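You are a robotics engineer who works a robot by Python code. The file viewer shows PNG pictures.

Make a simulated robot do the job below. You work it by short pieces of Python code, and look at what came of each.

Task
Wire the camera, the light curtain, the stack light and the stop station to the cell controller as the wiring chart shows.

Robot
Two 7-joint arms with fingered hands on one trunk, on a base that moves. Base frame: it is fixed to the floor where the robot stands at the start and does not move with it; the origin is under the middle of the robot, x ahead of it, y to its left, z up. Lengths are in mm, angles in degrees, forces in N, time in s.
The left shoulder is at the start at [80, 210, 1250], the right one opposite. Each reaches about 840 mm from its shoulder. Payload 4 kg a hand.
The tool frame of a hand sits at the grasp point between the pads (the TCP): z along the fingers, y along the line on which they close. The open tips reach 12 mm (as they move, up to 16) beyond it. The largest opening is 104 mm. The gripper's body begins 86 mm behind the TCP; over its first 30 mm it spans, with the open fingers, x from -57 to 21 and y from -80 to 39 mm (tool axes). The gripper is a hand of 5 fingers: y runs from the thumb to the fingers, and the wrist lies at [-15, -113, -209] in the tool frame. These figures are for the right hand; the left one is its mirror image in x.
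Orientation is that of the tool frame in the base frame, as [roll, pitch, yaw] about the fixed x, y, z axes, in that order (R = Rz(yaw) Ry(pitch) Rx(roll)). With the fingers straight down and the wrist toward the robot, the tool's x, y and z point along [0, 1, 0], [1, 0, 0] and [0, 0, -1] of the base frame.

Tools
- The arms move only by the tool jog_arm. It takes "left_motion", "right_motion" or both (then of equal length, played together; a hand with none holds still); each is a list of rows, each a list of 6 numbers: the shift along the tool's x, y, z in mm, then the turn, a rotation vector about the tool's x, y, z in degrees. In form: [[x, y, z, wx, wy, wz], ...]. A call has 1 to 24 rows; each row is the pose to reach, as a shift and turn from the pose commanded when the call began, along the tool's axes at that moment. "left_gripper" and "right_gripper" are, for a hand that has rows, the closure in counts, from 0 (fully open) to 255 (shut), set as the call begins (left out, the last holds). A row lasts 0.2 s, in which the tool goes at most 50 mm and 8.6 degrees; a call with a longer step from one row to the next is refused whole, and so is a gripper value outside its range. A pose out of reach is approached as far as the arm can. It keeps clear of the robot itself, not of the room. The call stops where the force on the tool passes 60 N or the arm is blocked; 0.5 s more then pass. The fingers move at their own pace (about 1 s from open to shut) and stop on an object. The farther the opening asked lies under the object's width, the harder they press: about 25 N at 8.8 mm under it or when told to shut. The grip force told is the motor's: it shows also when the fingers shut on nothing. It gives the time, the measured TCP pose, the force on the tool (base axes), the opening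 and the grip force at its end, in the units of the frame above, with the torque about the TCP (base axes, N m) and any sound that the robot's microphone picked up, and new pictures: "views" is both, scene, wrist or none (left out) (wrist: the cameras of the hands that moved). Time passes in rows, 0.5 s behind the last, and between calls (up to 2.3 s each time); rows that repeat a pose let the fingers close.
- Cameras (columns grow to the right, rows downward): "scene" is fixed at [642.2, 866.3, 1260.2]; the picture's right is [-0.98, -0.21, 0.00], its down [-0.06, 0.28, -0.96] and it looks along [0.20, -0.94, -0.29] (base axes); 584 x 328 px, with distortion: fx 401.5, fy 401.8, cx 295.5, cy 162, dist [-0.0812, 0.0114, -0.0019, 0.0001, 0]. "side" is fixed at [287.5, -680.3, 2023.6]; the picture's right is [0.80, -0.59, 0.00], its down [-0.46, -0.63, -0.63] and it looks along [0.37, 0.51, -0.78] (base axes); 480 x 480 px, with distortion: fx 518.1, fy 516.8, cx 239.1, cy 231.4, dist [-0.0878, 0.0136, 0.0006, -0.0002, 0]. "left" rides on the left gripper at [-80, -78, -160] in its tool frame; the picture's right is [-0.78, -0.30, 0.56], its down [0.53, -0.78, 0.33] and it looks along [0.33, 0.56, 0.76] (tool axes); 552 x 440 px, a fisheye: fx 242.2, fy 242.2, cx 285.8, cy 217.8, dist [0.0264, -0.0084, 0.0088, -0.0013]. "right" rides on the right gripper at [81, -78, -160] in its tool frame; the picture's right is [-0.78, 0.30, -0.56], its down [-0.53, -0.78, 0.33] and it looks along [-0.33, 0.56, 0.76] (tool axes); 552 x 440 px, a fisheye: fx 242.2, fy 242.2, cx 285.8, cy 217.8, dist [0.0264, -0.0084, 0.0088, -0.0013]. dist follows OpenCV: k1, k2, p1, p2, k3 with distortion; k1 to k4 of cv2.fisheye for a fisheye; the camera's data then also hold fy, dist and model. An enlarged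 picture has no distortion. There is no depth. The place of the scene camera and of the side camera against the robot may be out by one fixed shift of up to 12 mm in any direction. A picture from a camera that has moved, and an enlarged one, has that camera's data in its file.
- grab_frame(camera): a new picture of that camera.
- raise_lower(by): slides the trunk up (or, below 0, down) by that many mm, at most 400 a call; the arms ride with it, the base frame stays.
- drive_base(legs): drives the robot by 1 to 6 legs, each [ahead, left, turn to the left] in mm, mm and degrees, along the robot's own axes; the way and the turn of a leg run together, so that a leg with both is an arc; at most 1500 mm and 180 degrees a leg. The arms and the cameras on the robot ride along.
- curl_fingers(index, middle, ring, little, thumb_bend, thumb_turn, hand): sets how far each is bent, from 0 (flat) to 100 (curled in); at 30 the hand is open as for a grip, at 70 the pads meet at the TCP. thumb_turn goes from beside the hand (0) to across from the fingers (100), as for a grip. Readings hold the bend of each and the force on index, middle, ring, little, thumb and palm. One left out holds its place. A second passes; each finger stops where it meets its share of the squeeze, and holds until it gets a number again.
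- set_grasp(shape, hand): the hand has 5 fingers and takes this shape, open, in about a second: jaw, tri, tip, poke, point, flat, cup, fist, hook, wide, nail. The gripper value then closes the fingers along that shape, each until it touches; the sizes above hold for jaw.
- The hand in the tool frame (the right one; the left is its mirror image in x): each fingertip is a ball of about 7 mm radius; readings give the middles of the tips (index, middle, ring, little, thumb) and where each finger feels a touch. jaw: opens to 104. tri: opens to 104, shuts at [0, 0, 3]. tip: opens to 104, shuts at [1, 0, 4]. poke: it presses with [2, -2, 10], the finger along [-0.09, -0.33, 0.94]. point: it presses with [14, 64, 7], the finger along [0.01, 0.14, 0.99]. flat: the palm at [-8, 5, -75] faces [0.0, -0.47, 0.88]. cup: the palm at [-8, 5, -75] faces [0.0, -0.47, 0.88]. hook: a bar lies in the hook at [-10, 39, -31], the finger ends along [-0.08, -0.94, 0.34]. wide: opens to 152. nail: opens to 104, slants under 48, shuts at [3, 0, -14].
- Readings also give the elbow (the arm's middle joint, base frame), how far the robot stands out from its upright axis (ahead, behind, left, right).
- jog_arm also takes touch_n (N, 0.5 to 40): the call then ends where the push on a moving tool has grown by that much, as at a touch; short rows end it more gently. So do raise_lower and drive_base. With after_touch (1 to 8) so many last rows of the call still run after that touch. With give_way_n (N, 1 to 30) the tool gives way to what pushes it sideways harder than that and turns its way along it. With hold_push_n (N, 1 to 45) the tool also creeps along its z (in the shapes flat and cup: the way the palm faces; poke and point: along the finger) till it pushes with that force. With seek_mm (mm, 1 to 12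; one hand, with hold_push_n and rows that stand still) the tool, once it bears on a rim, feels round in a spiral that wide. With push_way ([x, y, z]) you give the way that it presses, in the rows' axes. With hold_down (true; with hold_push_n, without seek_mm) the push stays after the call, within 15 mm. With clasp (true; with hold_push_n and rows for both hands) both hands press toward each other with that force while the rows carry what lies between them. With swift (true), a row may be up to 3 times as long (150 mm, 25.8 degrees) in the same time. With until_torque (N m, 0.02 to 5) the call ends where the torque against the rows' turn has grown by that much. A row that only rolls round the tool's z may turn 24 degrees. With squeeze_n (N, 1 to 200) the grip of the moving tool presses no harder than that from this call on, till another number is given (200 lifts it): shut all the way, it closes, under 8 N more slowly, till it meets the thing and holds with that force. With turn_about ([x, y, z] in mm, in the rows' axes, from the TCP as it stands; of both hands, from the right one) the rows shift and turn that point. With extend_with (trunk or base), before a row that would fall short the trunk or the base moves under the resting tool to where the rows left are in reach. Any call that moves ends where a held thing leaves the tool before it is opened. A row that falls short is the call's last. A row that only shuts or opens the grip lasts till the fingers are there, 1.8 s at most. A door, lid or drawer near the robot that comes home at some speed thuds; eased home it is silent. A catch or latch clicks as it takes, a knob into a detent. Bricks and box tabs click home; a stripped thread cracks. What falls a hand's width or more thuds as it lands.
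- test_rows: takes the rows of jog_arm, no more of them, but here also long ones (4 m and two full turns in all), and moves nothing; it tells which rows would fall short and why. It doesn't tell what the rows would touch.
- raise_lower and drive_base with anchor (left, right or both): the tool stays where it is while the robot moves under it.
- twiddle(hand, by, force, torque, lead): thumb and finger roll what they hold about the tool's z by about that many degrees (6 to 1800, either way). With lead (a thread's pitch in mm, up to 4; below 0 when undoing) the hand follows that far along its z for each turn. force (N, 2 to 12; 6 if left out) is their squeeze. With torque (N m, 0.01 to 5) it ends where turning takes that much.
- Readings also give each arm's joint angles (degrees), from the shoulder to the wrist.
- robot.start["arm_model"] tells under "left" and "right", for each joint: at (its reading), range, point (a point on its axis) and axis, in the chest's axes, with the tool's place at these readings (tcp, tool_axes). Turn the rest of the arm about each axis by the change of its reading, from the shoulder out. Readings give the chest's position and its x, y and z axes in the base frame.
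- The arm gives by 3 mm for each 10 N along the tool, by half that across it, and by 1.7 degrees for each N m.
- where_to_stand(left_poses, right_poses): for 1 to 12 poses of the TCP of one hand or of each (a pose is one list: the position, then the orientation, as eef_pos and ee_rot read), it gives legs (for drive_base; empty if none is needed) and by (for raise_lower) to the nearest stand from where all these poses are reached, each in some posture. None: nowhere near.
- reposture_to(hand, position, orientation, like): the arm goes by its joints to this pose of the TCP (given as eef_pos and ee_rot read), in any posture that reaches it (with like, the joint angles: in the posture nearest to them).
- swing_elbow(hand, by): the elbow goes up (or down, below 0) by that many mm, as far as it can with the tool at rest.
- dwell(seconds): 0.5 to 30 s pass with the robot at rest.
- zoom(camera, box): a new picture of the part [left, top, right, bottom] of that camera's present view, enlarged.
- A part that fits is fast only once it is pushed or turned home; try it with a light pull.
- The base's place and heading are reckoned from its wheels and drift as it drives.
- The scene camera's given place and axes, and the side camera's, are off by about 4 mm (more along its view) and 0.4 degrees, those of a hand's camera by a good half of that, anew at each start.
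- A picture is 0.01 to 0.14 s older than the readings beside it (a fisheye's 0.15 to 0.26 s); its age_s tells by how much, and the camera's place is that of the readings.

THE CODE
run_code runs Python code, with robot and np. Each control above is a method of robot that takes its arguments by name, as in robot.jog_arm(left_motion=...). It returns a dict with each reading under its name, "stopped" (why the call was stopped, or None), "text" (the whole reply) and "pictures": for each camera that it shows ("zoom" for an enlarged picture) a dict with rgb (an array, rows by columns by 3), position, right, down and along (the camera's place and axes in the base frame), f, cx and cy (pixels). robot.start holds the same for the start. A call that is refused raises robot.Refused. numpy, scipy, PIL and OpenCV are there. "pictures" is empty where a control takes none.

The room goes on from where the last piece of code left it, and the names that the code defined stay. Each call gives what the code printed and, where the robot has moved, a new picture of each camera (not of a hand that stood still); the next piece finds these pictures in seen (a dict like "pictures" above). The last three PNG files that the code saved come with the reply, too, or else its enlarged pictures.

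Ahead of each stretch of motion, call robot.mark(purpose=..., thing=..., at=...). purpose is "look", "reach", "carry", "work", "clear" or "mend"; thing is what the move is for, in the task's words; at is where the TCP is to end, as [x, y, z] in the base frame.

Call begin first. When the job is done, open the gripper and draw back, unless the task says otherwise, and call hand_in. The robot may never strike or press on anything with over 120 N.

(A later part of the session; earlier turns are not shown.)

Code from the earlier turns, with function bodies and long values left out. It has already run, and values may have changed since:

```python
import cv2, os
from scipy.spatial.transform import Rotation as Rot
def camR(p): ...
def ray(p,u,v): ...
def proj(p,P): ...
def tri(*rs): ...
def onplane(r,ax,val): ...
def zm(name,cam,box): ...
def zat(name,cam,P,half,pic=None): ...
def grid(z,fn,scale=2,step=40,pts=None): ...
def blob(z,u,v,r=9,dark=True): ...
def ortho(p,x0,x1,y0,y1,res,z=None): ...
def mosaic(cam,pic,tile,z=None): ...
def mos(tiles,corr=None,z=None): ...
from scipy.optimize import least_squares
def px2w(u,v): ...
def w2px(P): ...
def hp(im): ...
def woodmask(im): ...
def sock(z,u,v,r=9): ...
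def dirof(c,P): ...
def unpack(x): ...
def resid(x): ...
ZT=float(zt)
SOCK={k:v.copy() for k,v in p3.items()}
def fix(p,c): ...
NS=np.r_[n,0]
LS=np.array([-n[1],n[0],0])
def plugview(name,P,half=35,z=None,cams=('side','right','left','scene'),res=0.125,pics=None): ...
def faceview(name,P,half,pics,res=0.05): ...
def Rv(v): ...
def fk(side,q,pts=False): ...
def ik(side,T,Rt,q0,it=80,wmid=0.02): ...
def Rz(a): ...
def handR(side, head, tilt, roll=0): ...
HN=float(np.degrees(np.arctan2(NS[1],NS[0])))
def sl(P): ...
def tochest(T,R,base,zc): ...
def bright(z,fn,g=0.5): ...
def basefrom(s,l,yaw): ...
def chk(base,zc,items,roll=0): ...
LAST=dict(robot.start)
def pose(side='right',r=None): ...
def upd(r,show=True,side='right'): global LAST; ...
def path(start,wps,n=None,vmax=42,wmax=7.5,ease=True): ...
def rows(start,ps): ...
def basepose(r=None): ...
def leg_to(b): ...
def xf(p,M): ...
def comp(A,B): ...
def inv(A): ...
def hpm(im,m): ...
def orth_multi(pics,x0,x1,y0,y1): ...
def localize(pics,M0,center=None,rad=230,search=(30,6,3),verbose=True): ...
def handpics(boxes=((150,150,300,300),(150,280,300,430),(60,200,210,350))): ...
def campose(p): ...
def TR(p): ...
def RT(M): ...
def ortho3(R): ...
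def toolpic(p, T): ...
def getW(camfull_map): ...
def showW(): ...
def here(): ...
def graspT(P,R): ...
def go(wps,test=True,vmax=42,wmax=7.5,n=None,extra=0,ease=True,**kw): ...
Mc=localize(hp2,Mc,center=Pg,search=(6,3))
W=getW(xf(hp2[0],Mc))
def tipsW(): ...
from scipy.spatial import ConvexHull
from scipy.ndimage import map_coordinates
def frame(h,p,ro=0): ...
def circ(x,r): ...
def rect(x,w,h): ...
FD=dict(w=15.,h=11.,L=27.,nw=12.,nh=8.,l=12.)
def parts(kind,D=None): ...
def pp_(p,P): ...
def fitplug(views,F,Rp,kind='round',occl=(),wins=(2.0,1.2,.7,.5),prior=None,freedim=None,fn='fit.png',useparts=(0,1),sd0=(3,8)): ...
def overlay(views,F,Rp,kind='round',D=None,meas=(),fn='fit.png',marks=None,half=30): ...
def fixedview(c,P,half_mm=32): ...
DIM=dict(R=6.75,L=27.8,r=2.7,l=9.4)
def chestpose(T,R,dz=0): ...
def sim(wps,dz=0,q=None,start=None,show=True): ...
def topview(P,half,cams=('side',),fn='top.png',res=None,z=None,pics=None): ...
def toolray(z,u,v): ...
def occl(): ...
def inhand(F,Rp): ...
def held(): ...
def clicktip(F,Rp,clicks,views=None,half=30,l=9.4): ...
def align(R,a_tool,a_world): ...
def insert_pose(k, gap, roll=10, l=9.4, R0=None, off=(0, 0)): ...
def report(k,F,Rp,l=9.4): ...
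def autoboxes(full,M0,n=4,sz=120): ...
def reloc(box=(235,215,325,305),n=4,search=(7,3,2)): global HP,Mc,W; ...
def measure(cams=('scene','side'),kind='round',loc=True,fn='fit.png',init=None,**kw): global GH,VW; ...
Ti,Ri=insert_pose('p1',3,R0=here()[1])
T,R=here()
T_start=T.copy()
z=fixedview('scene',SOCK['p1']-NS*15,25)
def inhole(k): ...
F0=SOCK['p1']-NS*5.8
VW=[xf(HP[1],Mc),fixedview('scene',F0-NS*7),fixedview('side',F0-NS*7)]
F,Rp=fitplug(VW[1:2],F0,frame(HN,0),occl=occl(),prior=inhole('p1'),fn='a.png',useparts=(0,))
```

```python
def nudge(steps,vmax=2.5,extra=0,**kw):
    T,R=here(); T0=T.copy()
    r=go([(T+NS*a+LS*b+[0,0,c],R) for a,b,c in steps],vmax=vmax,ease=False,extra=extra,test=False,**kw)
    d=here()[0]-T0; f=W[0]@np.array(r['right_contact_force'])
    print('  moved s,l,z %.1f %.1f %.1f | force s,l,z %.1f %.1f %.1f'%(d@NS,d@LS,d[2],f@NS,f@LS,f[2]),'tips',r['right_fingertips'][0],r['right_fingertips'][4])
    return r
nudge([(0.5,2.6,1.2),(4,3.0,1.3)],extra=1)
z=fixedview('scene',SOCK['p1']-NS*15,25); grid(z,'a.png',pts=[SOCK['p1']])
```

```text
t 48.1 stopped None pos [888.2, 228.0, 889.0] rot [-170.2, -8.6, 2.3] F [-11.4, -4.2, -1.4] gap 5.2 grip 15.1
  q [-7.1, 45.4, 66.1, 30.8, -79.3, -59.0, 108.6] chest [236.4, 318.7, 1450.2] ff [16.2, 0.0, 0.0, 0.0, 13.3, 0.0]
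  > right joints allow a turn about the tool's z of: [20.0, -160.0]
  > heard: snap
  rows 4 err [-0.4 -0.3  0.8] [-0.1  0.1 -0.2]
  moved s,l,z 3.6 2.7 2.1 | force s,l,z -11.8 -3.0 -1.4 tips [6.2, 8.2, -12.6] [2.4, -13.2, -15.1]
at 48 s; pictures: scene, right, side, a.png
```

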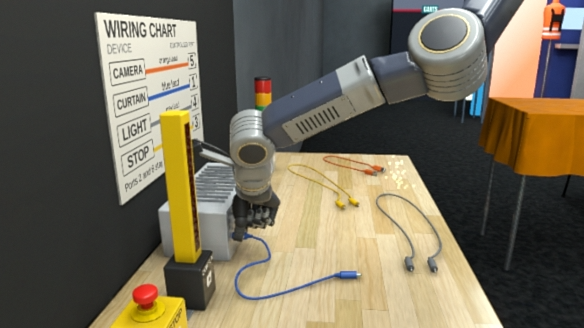

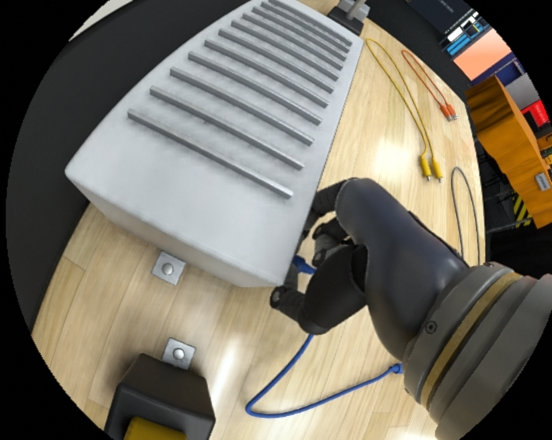

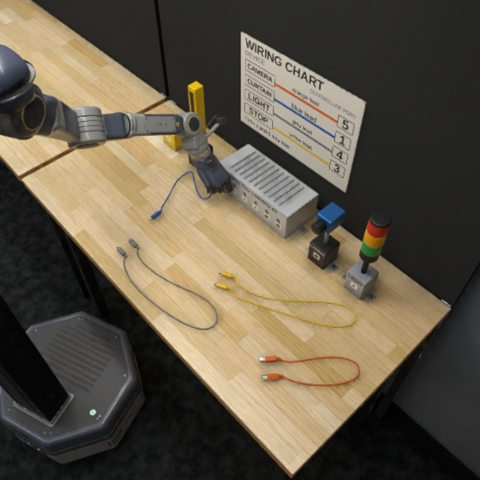

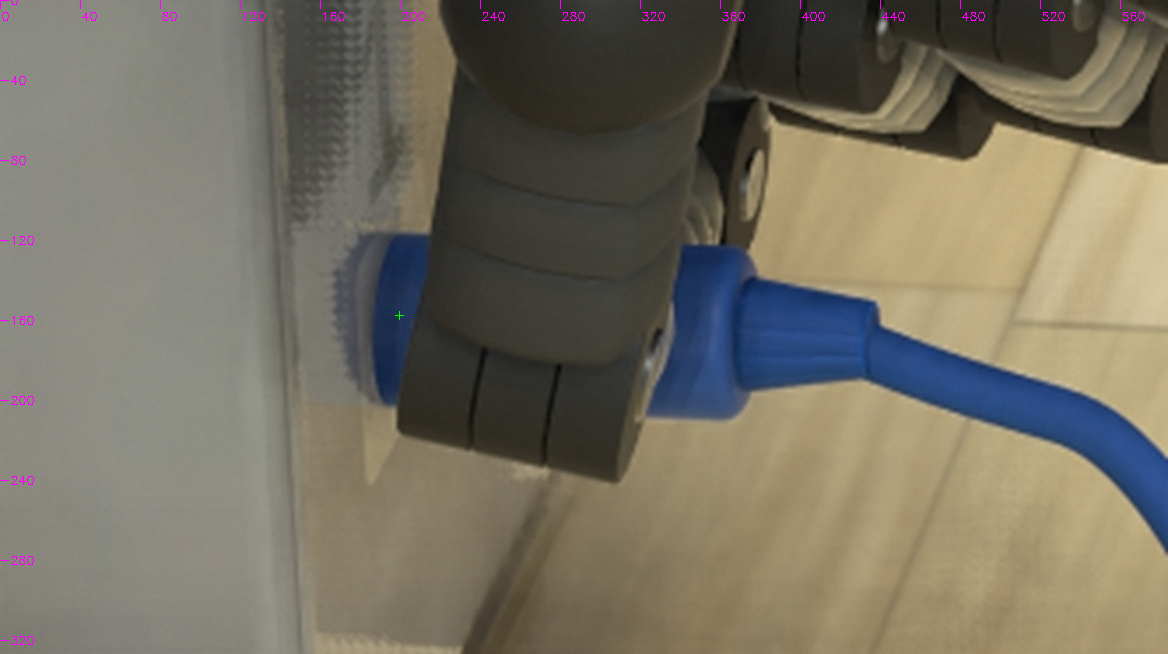

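```python
nudge([(-7,-2.8,-0.3)],vmax=2.5,extra=2)
z=fixedview('scene',SOCK['p1']-NS*15,25); grid(z,'a.png',pts=[SOCK['p1']])
```

```text
t 49.4 stopped None pos [888.7, 227.4, 888.5] rot [-170.3, -8.8, 2.7] F [-2.6, 0.1, 0.5] gap 4.9 grip 14.8
  q [-8.3, 44.6, 66.6, 32.8, -78.2, -58.6, 107.5] chest [237.4, 319.8, 1450.2] ff [14.6, 0.1, 0.0, 0.1, 14.9, 0.0]
  > right joints allow a turn about the tool's z of: [20.0, -160.0]
  rows 6 err [ 7.2  2.9 -0.2] [-0.1 -0.2  0.4]
  moved s,l,z 0.4 -0.6 -0.5 | force s,l,z -2.6 0.4 0.5 tips [6.2, 8.2, -12.6] [4.2, -12.7, -14.7]
at 49 s; pictures: scene, side, a.png
```

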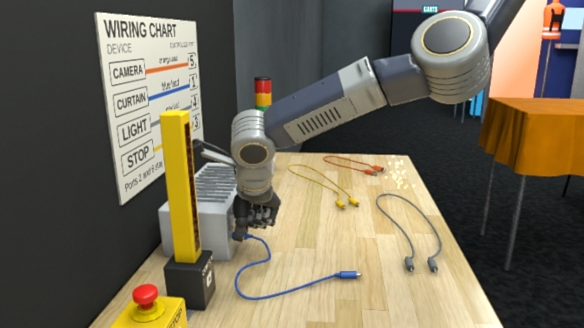

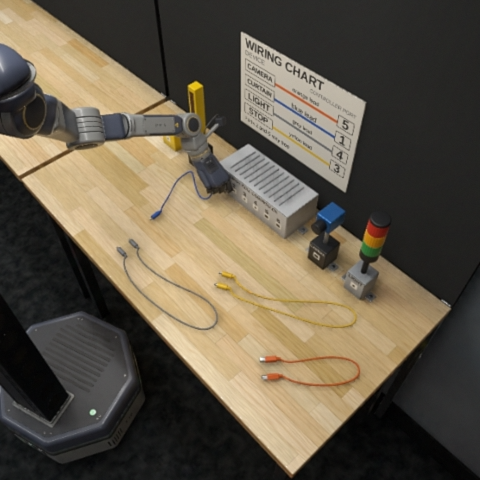

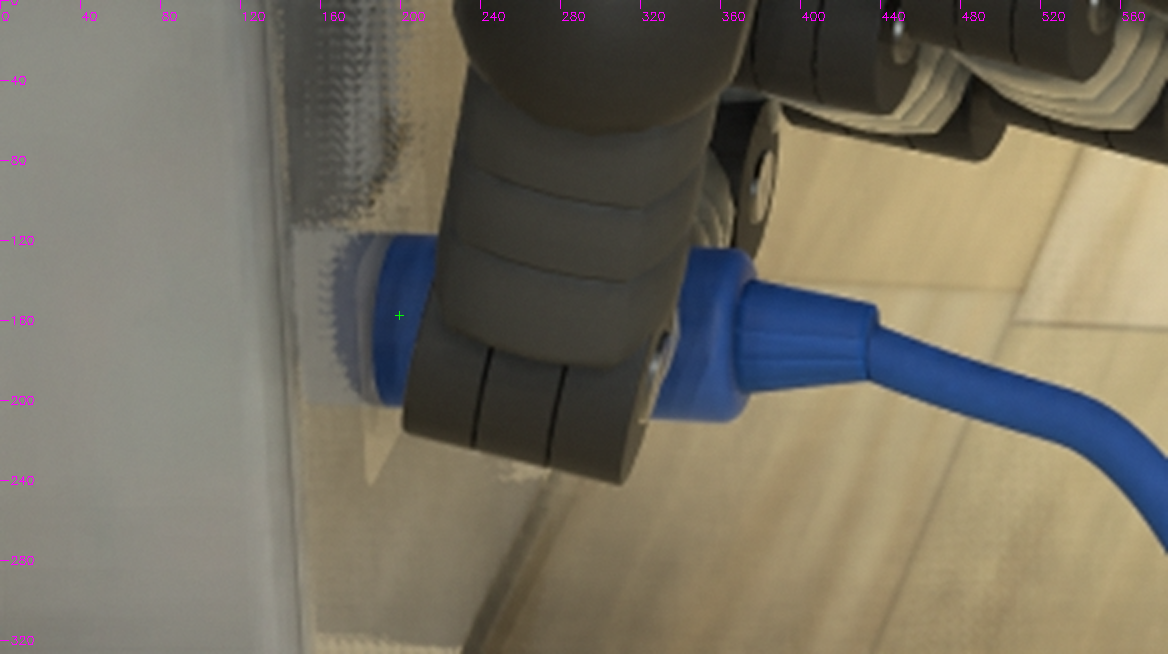

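```python
nudge([(-4.5,-1.0,0)],vmax=2.5,extra=2)
z=fixedview('scene',SOCK['p1']-NS*15,25); grid(z,'a.png',pts=[SOCK['p1']])
vB=topview([690,245,ZT+7],40,cams=('side','scene'),fn='b.png')
```

```text
t 50.4 stopped None pos [886.6, 228.3, 888.8] rot [-170.1, -9.1, 3.0] F [4.3, 2.2, -1.6] gap 4.8 grip 14.8
  q [-9.9, 44.0, 67.2, 35.1, -77.1, -58.6, 106.2] chest [239.7, 321.8, 1450.6] ff [14.0, 0.1, 0.0, 0.0, 15.2, 0.0]
  > right joints allow a turn about the tool's z of: [20.0, -170.0]
  rows 4 err [2.3 2.4 0.3] [ 0.2 -0.3  0.3]
  moved s,l,z -2.0 1.1 0.3 | force s,l,z 4.5 1.7 -1.6 tips [3.0, 7.7, -12.6] [4.8, -13.2, -15.3]
at 50 s; pictures: scene, side, a.png, b.png
```

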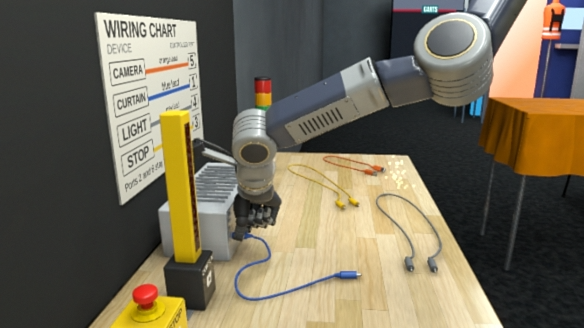

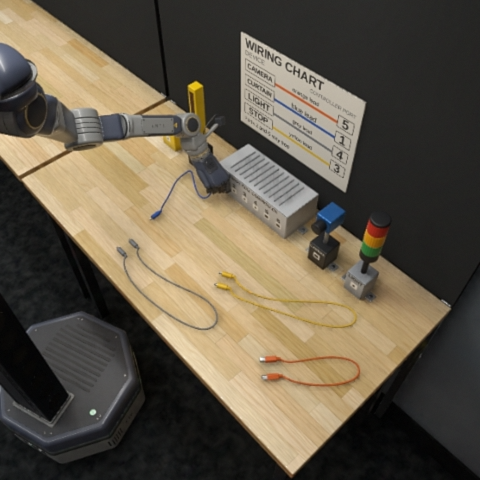

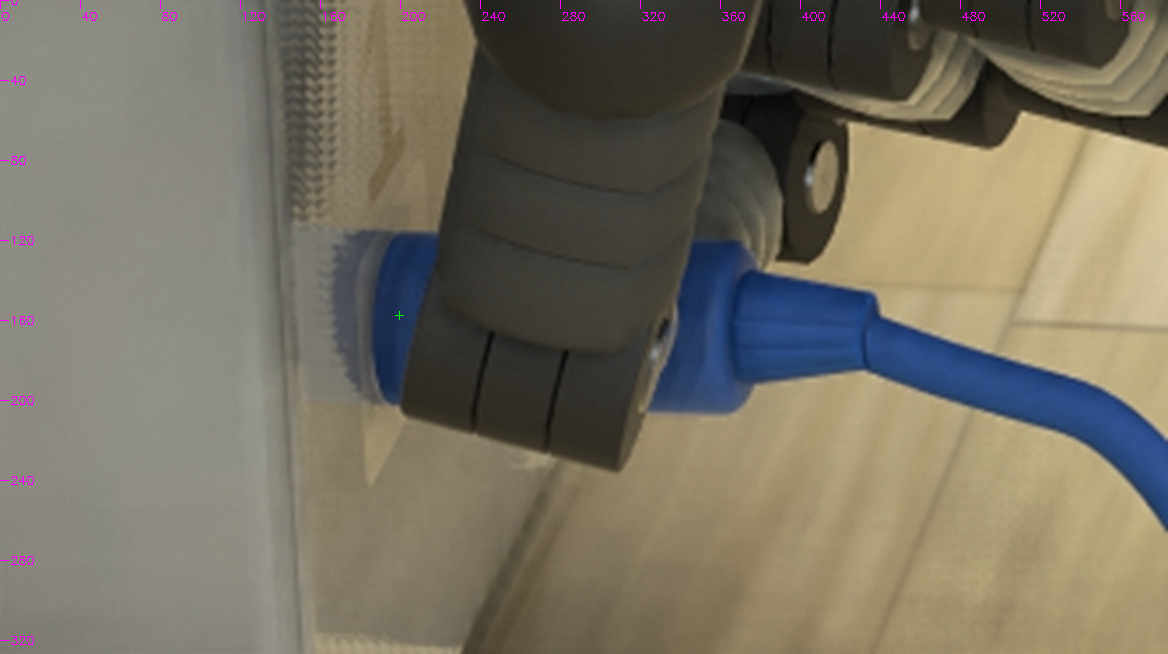

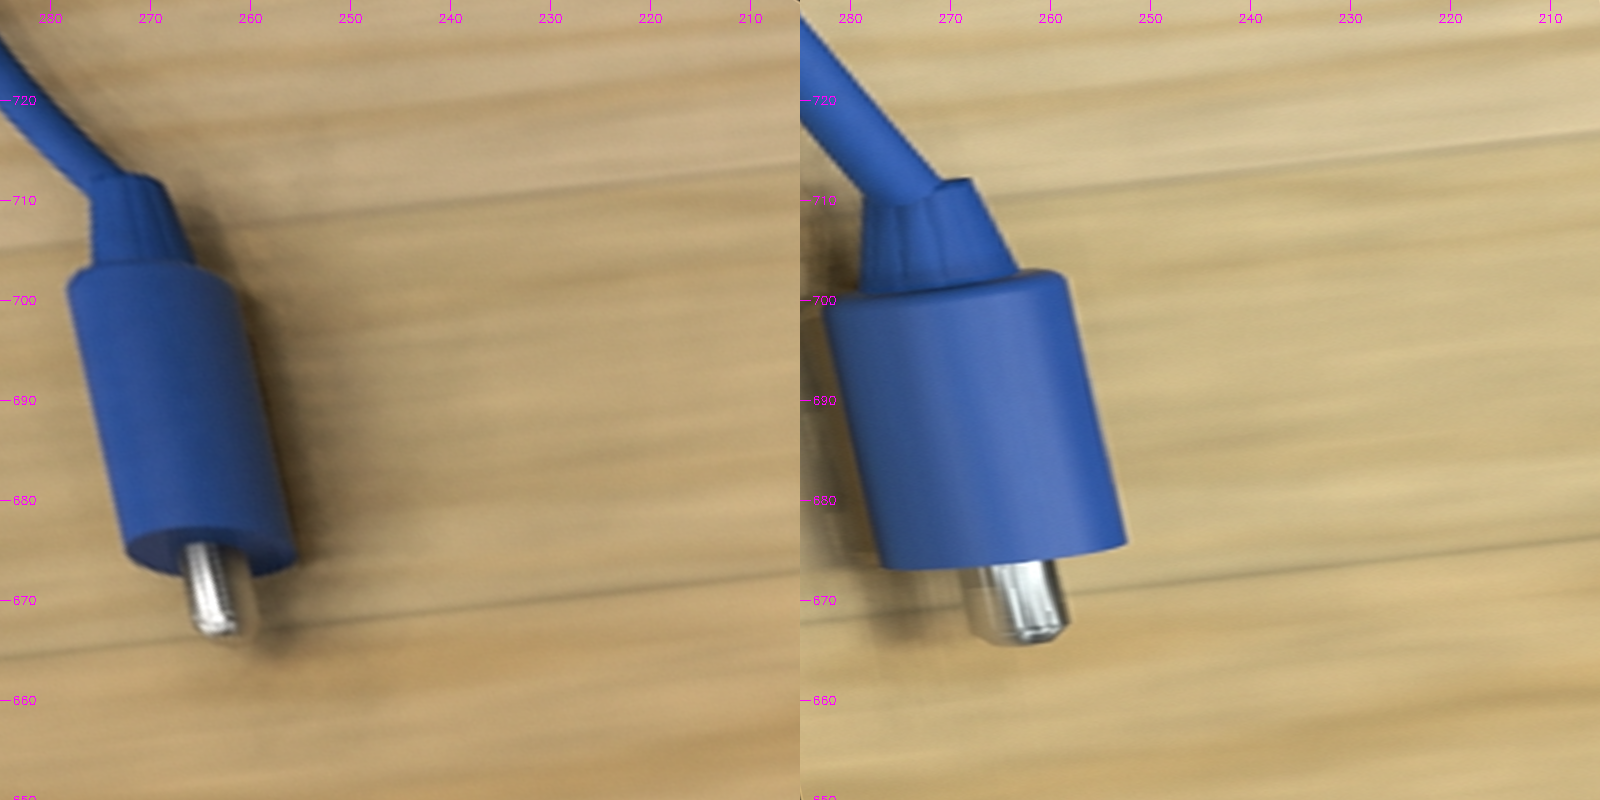

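```python
FB1,RB1=fitplug(vB,[674.7,264.3,ZT+6.5],frame(193,0),fn='c.png')
def headof(Rp): return float(np.degrees(np.arctan2(Rp[1,0],Rp[0,0])))
PIN=np.array([3.4,-1.2,-14.2])
def pickpose(F,Rp,up,back=16,tilt=9,roll=-2,head=None):
    h=headof(Rp) if head is None else head; R=handR('right',h,tilt,roll); P=F-Rp[:,0]*back; P=np.array([P[0],P[1],ZT+8.2+up]); return graspT(P,R),R
def release(thing,grip=190,fw=2.5):
    T,R=here(); robot.mark(purpose='clear',thing=thing,at=[float(x) for x in T-NS*15+[0,0,50]])
    go([(T+NS*fw,R)],n=1,extra=1,right_gripper=grip,test=False)
T,R=here(); Tp,Rp_=pickpose(FB1,RB1,25)
w=[(T-NS*6+[0,0,30],R),(T-NS*60+[0,0,75],handR('right',30,9,5)),(np.array([740,255,960.]),handR('right',110,9,0)),(Tp+[3,0,25],handR('right',180,9,-2)),(Tp,Rp_)]
o=sim(w); print(len(path(here(),w,wmax=8.2)))
ps=path(here(),w,wmax=8.2)[:24]; print(robot.test_rows(right_motion=rows(here(),ps))['text'])
```

```text
fit F [674.79 264.22 867.86] head -167.1 pitch -0.1 roll -0.0 n [136, 146] sd [0.07 0.07 0.06 0.2  0.22 0.25] {}
26 end [-107  -36   90   55   85  -69  -94   14    3] min [-107  -36   60   43  -74  -69  -94] max [-14  44  90  96  85 -45 101  14   3]
25
right hand would fall short: row 24 (row 24: joint 7 at its end (1 is at the shoulder); short by 3.0 mm and 81.0 degrees; another posture of the arm reaches the last pose; with extend_with the robot looks for a place from which the rows are in reach)
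right fingertips at the last pose, as now bent (base frame): [[685.0, 275.0, 903.0], [705.0, 266.0, 947.0], [723.0, 267.0, 951.0], [735.0, 268.0, 953.0], [687.0, 254.0, 905.0]]
at 50 s; pictures: scene, side, c.png
```

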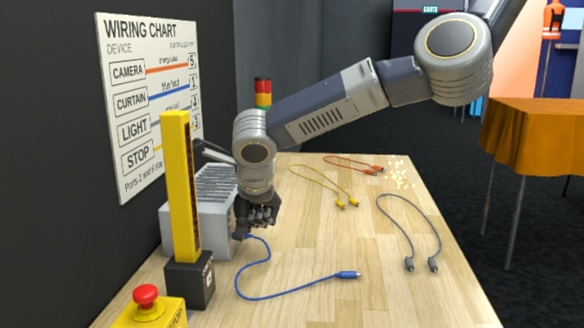

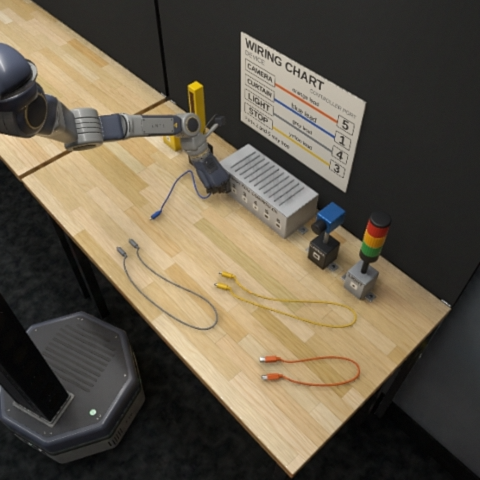

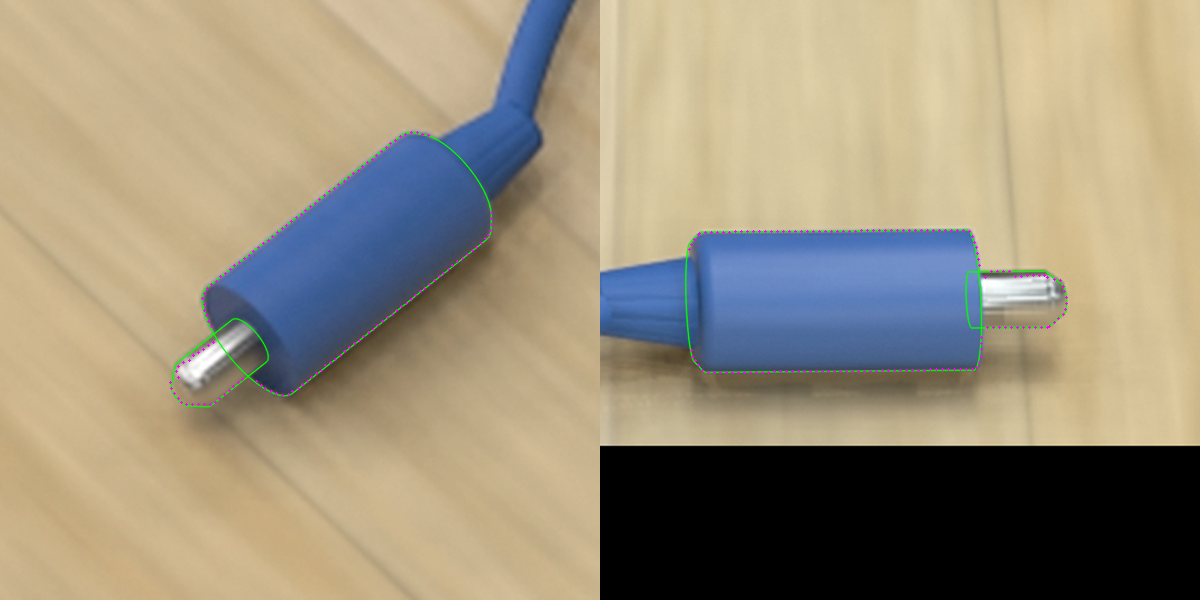

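```python
def rows(start,ps):
    T0,R0=start; out=[]; prev=np.zeros(3)
    for T,R in ps:
        v=Rot.from_matrix(R0.T@R).as_rotvec(); n=np.linalg.norm(v)
        if n>1e-6:
            v2=v-v/n*2*np.pi
            if np.linalg.norm(v2-prev)<np.linalg.norm(v-prev): v=v2
        prev=v; out.append([float(x) for x in np.r_[R0.T@(T-T0),np.degrees(v)]])
    return out
ps=path(here(),w,wmax=8.2); print(len(ps)); print(robot.test_rows(right_motion=rows(here(),ps[1:]))['text'])
for q_ in ([10,40,-30,70,0,-85,-60],[60,40,-60,60,60,-85,-100]):
    print(ik('right',*chestpose(Tp,Rp_),q_))
```

```text
25
every row is in reach
right fingertips at the last pose, as now bent (base frame): [[684.0, 275.0, 896.0], [704.0, 267.0, 939.0], [722.0, 269.0, 943.0], [734.0, 271.0, 945.0], [687.0, 254.0, 897.0]]
(array([  47.75,   18.27,  -29.25,   54.53,   46.72,  -87.09, -102.76]), np.float64(1.7053025658242404e-13), np.float64(1.3443845824943055e-14))
(array([ 66.49,  26.37, -67.57,  54.53,  66.88, -78.13, -96.86]), np.float64(2.2737367544323206e-13), np.float64(1.311672952757695e-14))
at 50 s; pictures: scene, side
```

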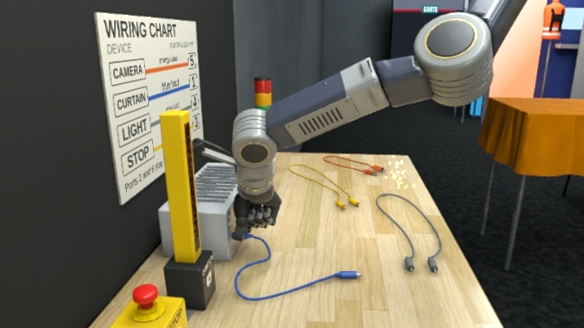

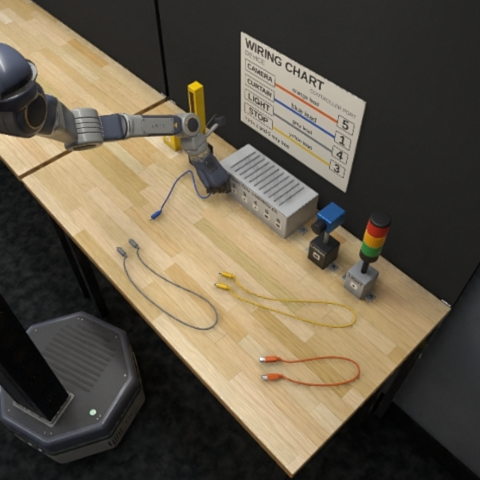

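```python
def jog(ps,**kw):
    s=here(); r=upd(robot.jog_arm(right_motion=rows(s,ps),**kw)); return r
def release(thing,grip=190,fw=2.5,up=35,back=10):
    T,R=here(); robot.mark(purpose='clear',thing=thing,at=[float(x) for x in T-NS*back+[0,0,up]])
    T1=T+NS*fw
    jog([(T1,R),(T1,R),(T1+[0,0,up*.35]-NS*back*.2,R),(T1+[0,0,up]-NS*back,R)],right_gripper=grip)
release('blue lead, first plug')
robot.mark(purpose='reach',thing='blue lead, second plug',at=[float(x) for x in pickpose(FB1,RB1,0)[0]])
go(w[1:],wmax=8.2,ease=False)
print(LAST['right_elbow'],LAST['right_fingertips'])
reloc(); ft=tipsW()
VW=[xf(HP[1],Mc),fixedview('scene',FB1)]
overlay(VW,FB1,RB1,fn='a.png',marks=ft,half=40)
z=fixedview('side',SOCK['p1']-NS*15,35); grid(z,'b.png',pts=[SOCK['p1']])
```

```text
t 52.3 stopped None pos [878.5, 226.7, 923.4] rot [-170.1, -8.8, 2.8] F [0.2, 0.0, -0.9] gap 26.4 grip 0.1
  q [-17.1, 44.4, 72.1, 47.0, -74.5, -62.3, 98.5] chest [237.5, 320.3, 1451.1] ff [0.0, 0.0, 0.0, 0.0, 0.0, 0.0]
  > right joints allow a turn about the tool's z of: [40.0, -190.0]
t 59.2 stopped None pos [686.3, 268.2, 881.1] rot [177.8, -9.1, -166.9] F [-0.2, 0.1, 0.8] gap 26.4 grip 0.1
  q [17.7, 16.7, 17.0, 55.6, 29.3, -93.2, -109.7] chest [237.2, 319.7, 1450.4] ff [0.0, 0.0, 0.0, 0.1, 0.0, 0.0]
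  > right joints allow a turn about the tool's z of: [260.0, -90.0]
  rows 24 err [-2.2 -1.2  0.4] [ 0.1  0.1 -0. ]
[467.8, 181.3, 1159.4] [[1.5, 21.7, -14.5], [-9.6, -4.2, -47.3], [-25.4, -7.0, -54.6], [-37.0, -7.8, -61.8], [1.4, -20.3, -15.4]]
loc n=171 med=0.22 shift [-0.25 -1.42  1.67] rot [-0.04, -0.1, -0.08] sd [0.09, 0.1, 0.07, 0.02, 0.02, 0.01]
W: tcp shift [2.78 0.82 0.54] rot [0.   0.   0.09]
pinch [688.39 267.07 896.15] above bench 34.8 tilt err [ 0.01 -0.03]
at 59 s; pictures: scene, right, side, a.png, b.png
```

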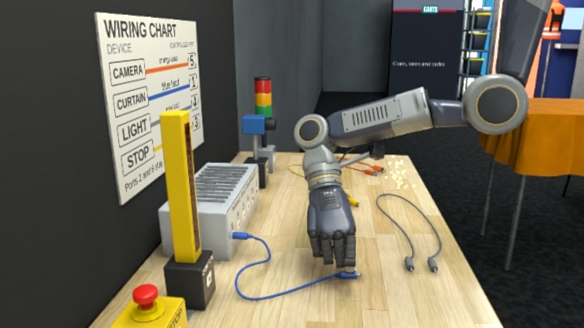

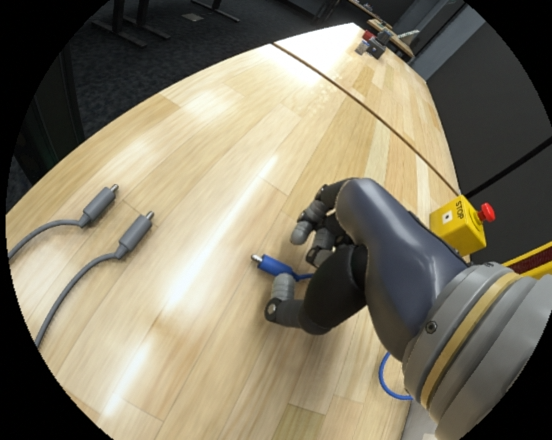

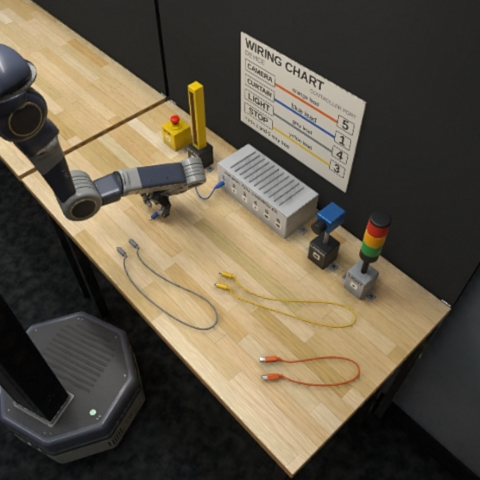

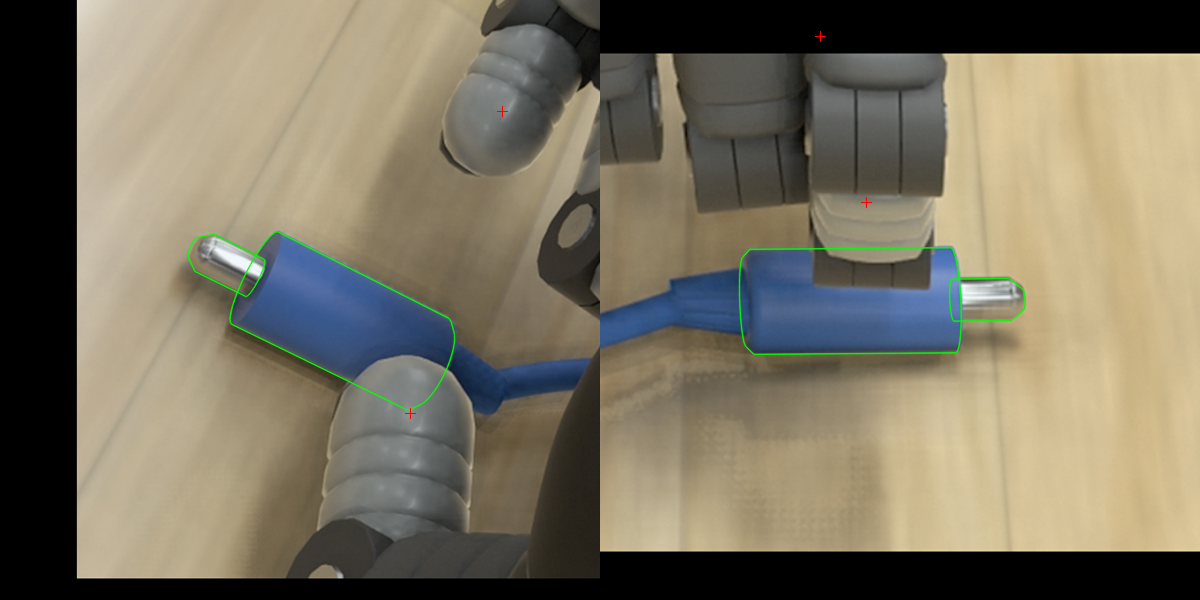

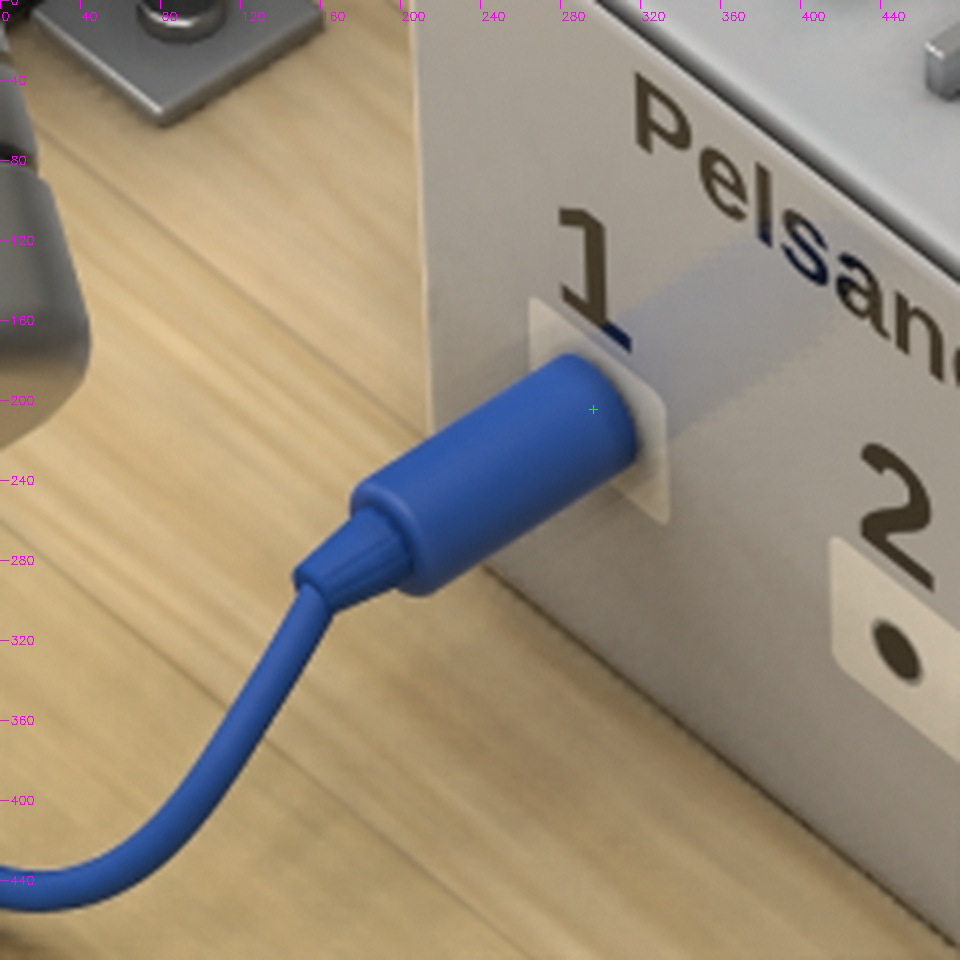

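```python
Tp,Rp_=pickpose(FB1,RB1,-0.3)
go([(Tp+[0,0,8],Rp_),(Tp,Rp_)],vmax=8,extra=1)
reloc(); ft=tipsW(); print(ft-[0,0,ZT],LAST['right_finger forces'])
VW=[xf(HP[1],Mc),fixedview('scene',FB1)]
overlay(VW,FB1,RB1,fn='a.png',marks=ft,half=40)
```

```text
t 60.5 stopped None pos [689.6, 268.8, 853.4] rot [177.8, -9.2, -166.9] F [0.4, -0.1, 0.3] gap 26.4 grip 0.0
  q [18.8, 18.8, 17.0, 47.6, 28.4, -88.3, -112.9] chest [237.5, 319.7, 1450.4] ff [0.1, 0.0, 0.0, 0.0, 0.0, 0.0]
  > right joints allow a turn about the tool's z of: [250.0, -60.0]
  rows 5 err [ 1.3 -0.1 -0.8] [ 0.1  0.2 -0.1]
loc n=173 med=0.47 shift [ 1.27 -2.31  3.02] rot [-0.0, 0.12, -0.02] sd [0.09, 0.11, 0.07, 0.02, 0.02, 0.01]
W: tcp shift [1.45 0.35 2.12] rot [0.   0.   0.05]
pinch [690.38 267.2  870.02] above bench 8.7 tilt err [0.08 0.12]
[[687.18 289.94   9.55]
 [696.72 249.04   8.83]] [0.1, 0.0, 0.0, 0.0, 0.0, 0.0]
at 60 s; pictures: scene, right, side, a.png
```

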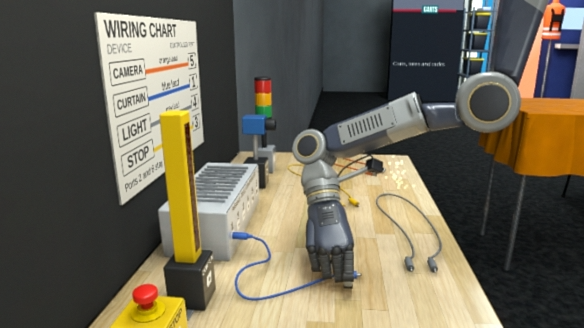

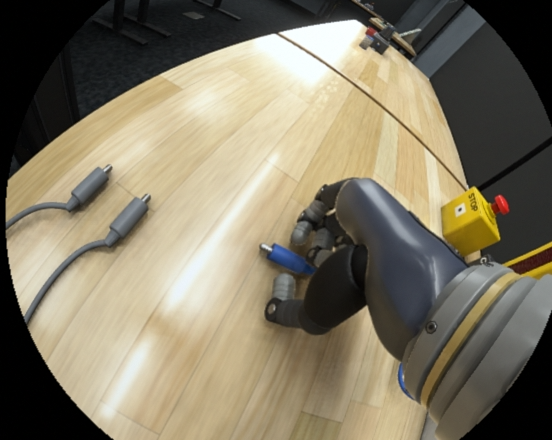

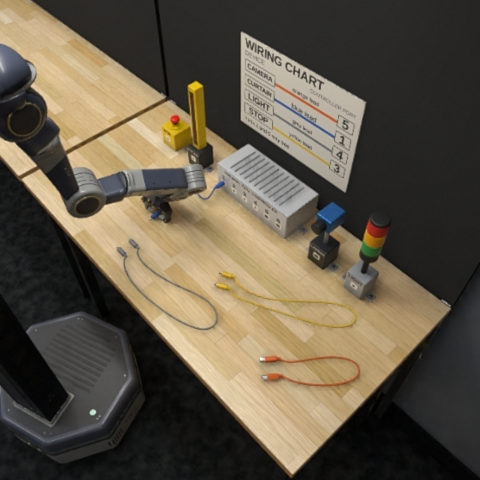

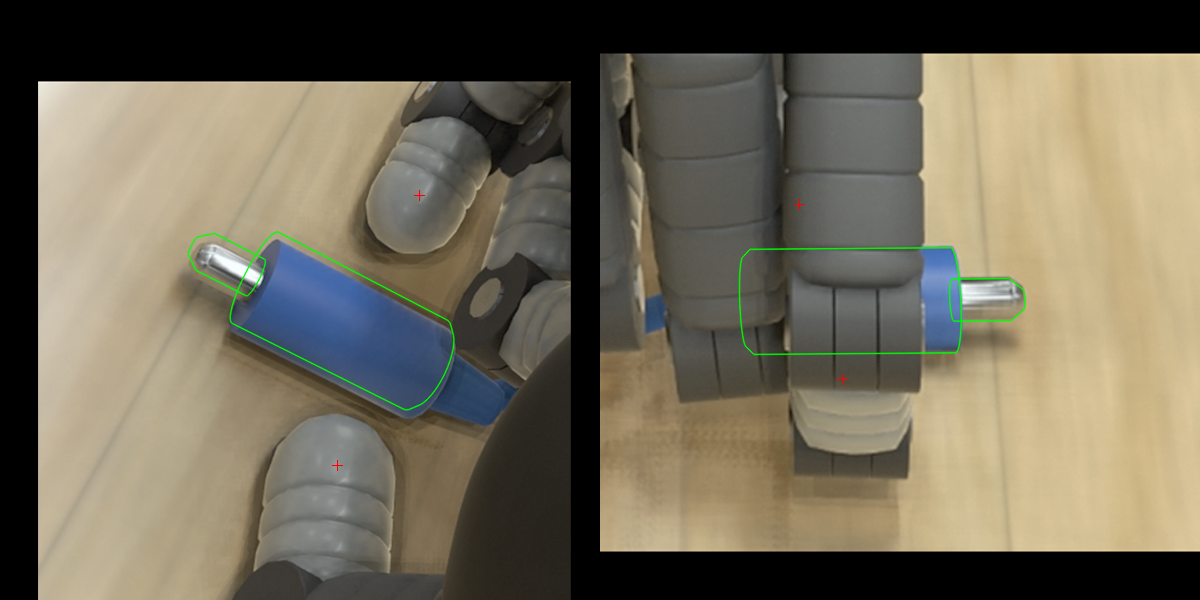

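```python
T,R=here()
jog([(T+[0,0,-1.4],R)]*4,right_gripper=255,squeeze_n=10)
print(LAST['right_fingertips'])
T,R=here(); GH=(R.T@(FB1-T),R.T@RB1); GH=(GH[0]+[0,0,0],GH[1])
F,Rp=measure(cams=('scene',),fn='a.png',wins=(3,2,1.2,.7,.5))
```

```text
t 61.8 stopped None pos [689.3, 268.1, 853.4] rot [177.8, -9.2, -166.9] F [0.1, 0.5, 0.1] gap 8.9 grip 9.7
  q [18.8, 19.0, 16.9, 47.2, 28.4, -88.1, -113.0] chest [237.4, 319.8, 1450.4] ff [3.8, 0.0, 0.1, 0.0, 3.8, 0.1]
  > right joints allow a turn about the tool's z of: [250.0, -60.0]
[[3.8, 10.3, -14.7], [-9.2, -4.1, -48.6], [-24.8, -7.1, -55.9], [-36.9, -7.7, -63.3], [3.0, -14.3, -15.7]]
loc n=177 med=0.23 shift [ 0.01 -1.08  4.49] rot [-0.03, -0.13, 0.03] sd [0.07, 0.1, 0.05, 0.02, 0.01, 0.01]
W: tcp shift [2.43 2.   1.67] rot [0.   0.   0.13]
pinch [691.07 268.15 869.57] above bench 8.2 tilt err [ 0.04 -0.11]
fit F [674.56 265.4  866.45] head -170.2 pitch -2.8 roll -0.0 n [76, 87] sd [0.11 0.11 0.1  0.22 0.49 0.44] {}
in hand: F [19.4 -0.3 -8.4] axis tilt 12.1 yaw 3.0 grip behind front 17.1 axis off tips [-0.7  0.8  3.2]
at 62 s; pictures: scene, right, side, a.png
```

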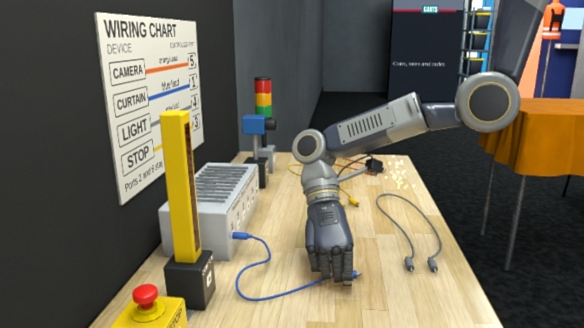

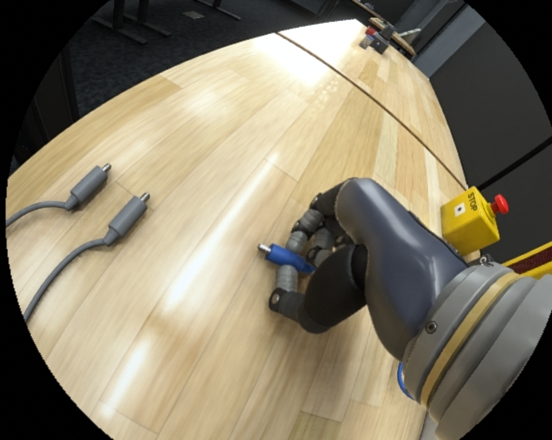

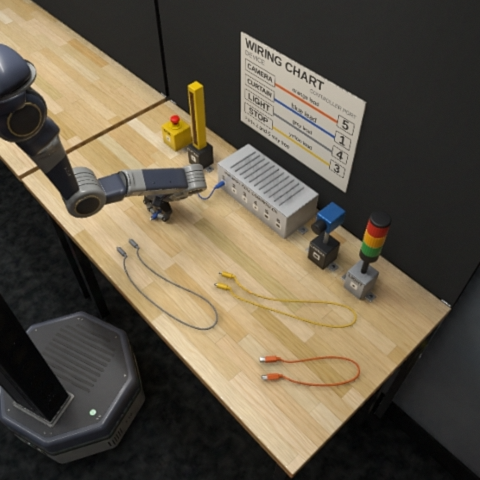

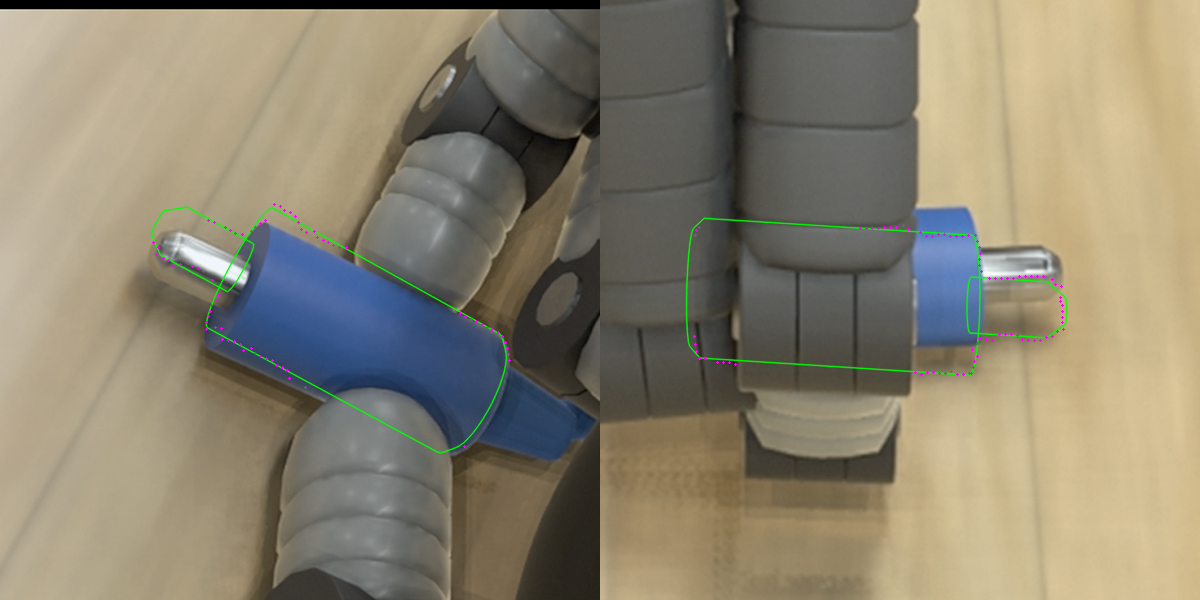

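```python
def featimg(rgb):
    a=cv2.GaussianBlur(rgb.astype(np.float32),(0,0),1.0)+6; s=a.sum(2,keepdims=True)
    return np.concatenate([a/s*110,np.log(s)*9],2)
def fitplug(views,F,Rp,kind='round',occl=(),wins=(3,2.0,1.2,.7,.5),prior=None,freedim=None,fn='fit.png',useparts=(0,1),sd0=(3,8),skip=None):
    F=np.array(F,float); D=dict(DIM if kind=='round' else FD); fd=freedim or []
    F00,R00=F.copy(),Rp.copy()
    ims=[featimg(v['rgb']) for v in views]
    for win in wins:
        meas=[]; pt=parts(kind,D)
        for vi,v in enumerate(views):
            sc_=v['f']/((F-v['position'])@v['along']); H,Wd=v['rgb'].shape[:2]
            uv=[pp_(v,F+q@Rp.T) for q in pt]; hs=[ConvexHull(u) for u in uv]
            oc=[(pp_(v,np.array([a,b])),rad*v['f']/((a-v['position'])@v['along'])) for a,b,rad in occl]
            for k in (useparts if win<1.9 or 0 not in useparts else (0,)):
                vs=hs[k].vertices; acc=0
                for a,b in zip(vs,np.roll(vs,-1)):
                    e=uv[k][b]-uv[k][a]; ln=np.linalg.norm(e); nrm=np.array([e[1],-e[0]])/ln; step=.6*sc_
                    ts=np.arange(acc,ln,step); acc=(acc-ln)%step
                    for t in ts/ln:
                        c=uv[k][a]+t*e
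                        if not(5<c[0]<Wd-6 and 5<c[1]<H-6): continue
                        if any((hs[j].equations[:,:2]@c+hs[j].equations[:,2]).max()<.4*sc_ for j in range(3) if j!=k): continue
                        if skip and skip(vi,k,pt[k][a]*(1-t)+pt[k][b]*t): continue
                        bad=False
                        for (A,B),rr in oc:
                            s=np.clip((c-A)@(B-A)/max((B-A)@(B-A),1e-6),0,1)
                            if np.linalg.norm(c-A-s*(B-A))<rr: bad=True
                        if bad: continue
                        ss=np.linspace(-win*sc_-1,win*sc_+1,41); pts=c+ss[:,None]*nrm
                        pr=np.stack([map_coordinates(ims[vi][...,ch],[pts[:,1],pts[:,0]],order=1,mode='nearest') for ch in range(4)],1)
                        g=np.linalg.norm(np.gradient(pr,ss,axis=0),axis=1); gw=g*np.exp(-.5*(ss/(win*sc_+1))**2)
                        i=gw.argmax()
                        if i in(0,40) or g[i]<.2: continue
                        meas.append((vi,k,a,b,t,nrm,pts[i],sc_,min(1,g[i]/1.5)))
        def ff(x):
            R=Rv(np.radians(x[3:6]))@Rp; Dd=dict(D)
            for i,k in enumerate(fd): Dd[k]+=x[6+i]
            q=parts(kind,Dd); uv=[[pp_(v,F+x[:3]+w@R.T) for w in q] for v in views]
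            r=np.array([(uv[vi][k][a]*(1-t)+uv[vi][k][b]*t-m)@n/s/0.2 for vi,k,a,b,t,n,m,s,w in meas]); c=max(1,win*1.5)
            r=np.sign(r)*np.sqrt(np.log1p((r/c)**2))*c*.5*np.array([m[8] for m in meas])
            ex=list((F+x[:3]-F00)/sd0[0])+list(np.degrees(Rot.from_matrix(R@R00.T).as_rotvec())/sd0[1])
            if kind=='round': ex.append(x[3:6]@Rp[:,0]*5)
            if prior: ex+=list(prior(F+x[:3],R))
            return np.r_[r,ex]
        so=least_squares(ff,np.zeros(6+len(fd)),max_nfev=25); x=so.x
        F=F+x[:3]; Rp=Rv(np.radians(x[3:6]))@Rp
        for i,k in enumerate(fd): D[k]+=x[6+i]
    sdv=np.sqrt(np.diag(np.linalg.inv(so.jac.T@so.jac)))
    a=Rp[:,0]; print('fit F',F.round(2),'head %.1f pitch %.1f'%(np.degrees(np.arctan2(a[1],a[0])),np.degrees(np.arcsin(a[2]))),'roll %.1f'%Rot.from_matrix(Rp).as_euler('xyz',degrees=True)[0],'n',[sum(m[0]==i for m in meas) for i in range(len(views))],'sd',sdv.round(2),{k:round(float(D[k]),2) for k in fd})
    overlay(views,F,Rp,kind,D,meas,fn)
    return F,Rp
F,Rp=fitplug(VW,FB1,RB1,occl=occl(),fn='a.png'); GH=inhand(F,Rp)
vs=[fixedview('side',SOCK['p1']-NS*10),fixedview('scene',SOCK['p1']-NS*10)]
F1,R1=fitplug(vs,SOCK['p1'],frame(HN,0),useparts=(0,),fn='b.png'); report('p1',F1,R1)
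```

```text
fit F [675.15 262.69 867.82] head -165.0 pitch -1.8 roll -0.0 n [96, 85] sd [0.08 0.07 0.07 0.24 0.51 0.41] {}
in hand: F [19.6 -3.  -9.9] axis tilt 10.9 yaw -2.2 grip behind front 17.0 axis off tips [-0.4 -0.4  2.1]
fit F [909.13 230.71 900.97] head 6.0 pitch 0.0 roll -0.1 n [109, 112] sd [0.08 0.12 0.1  0.2  0.38 0.44] {}
tip vs p1: depth 9.42  left 0.06  up -0.36 | yaw -0.1 pitch 0.0
at 62 s; pictures: a.png, b.png
```

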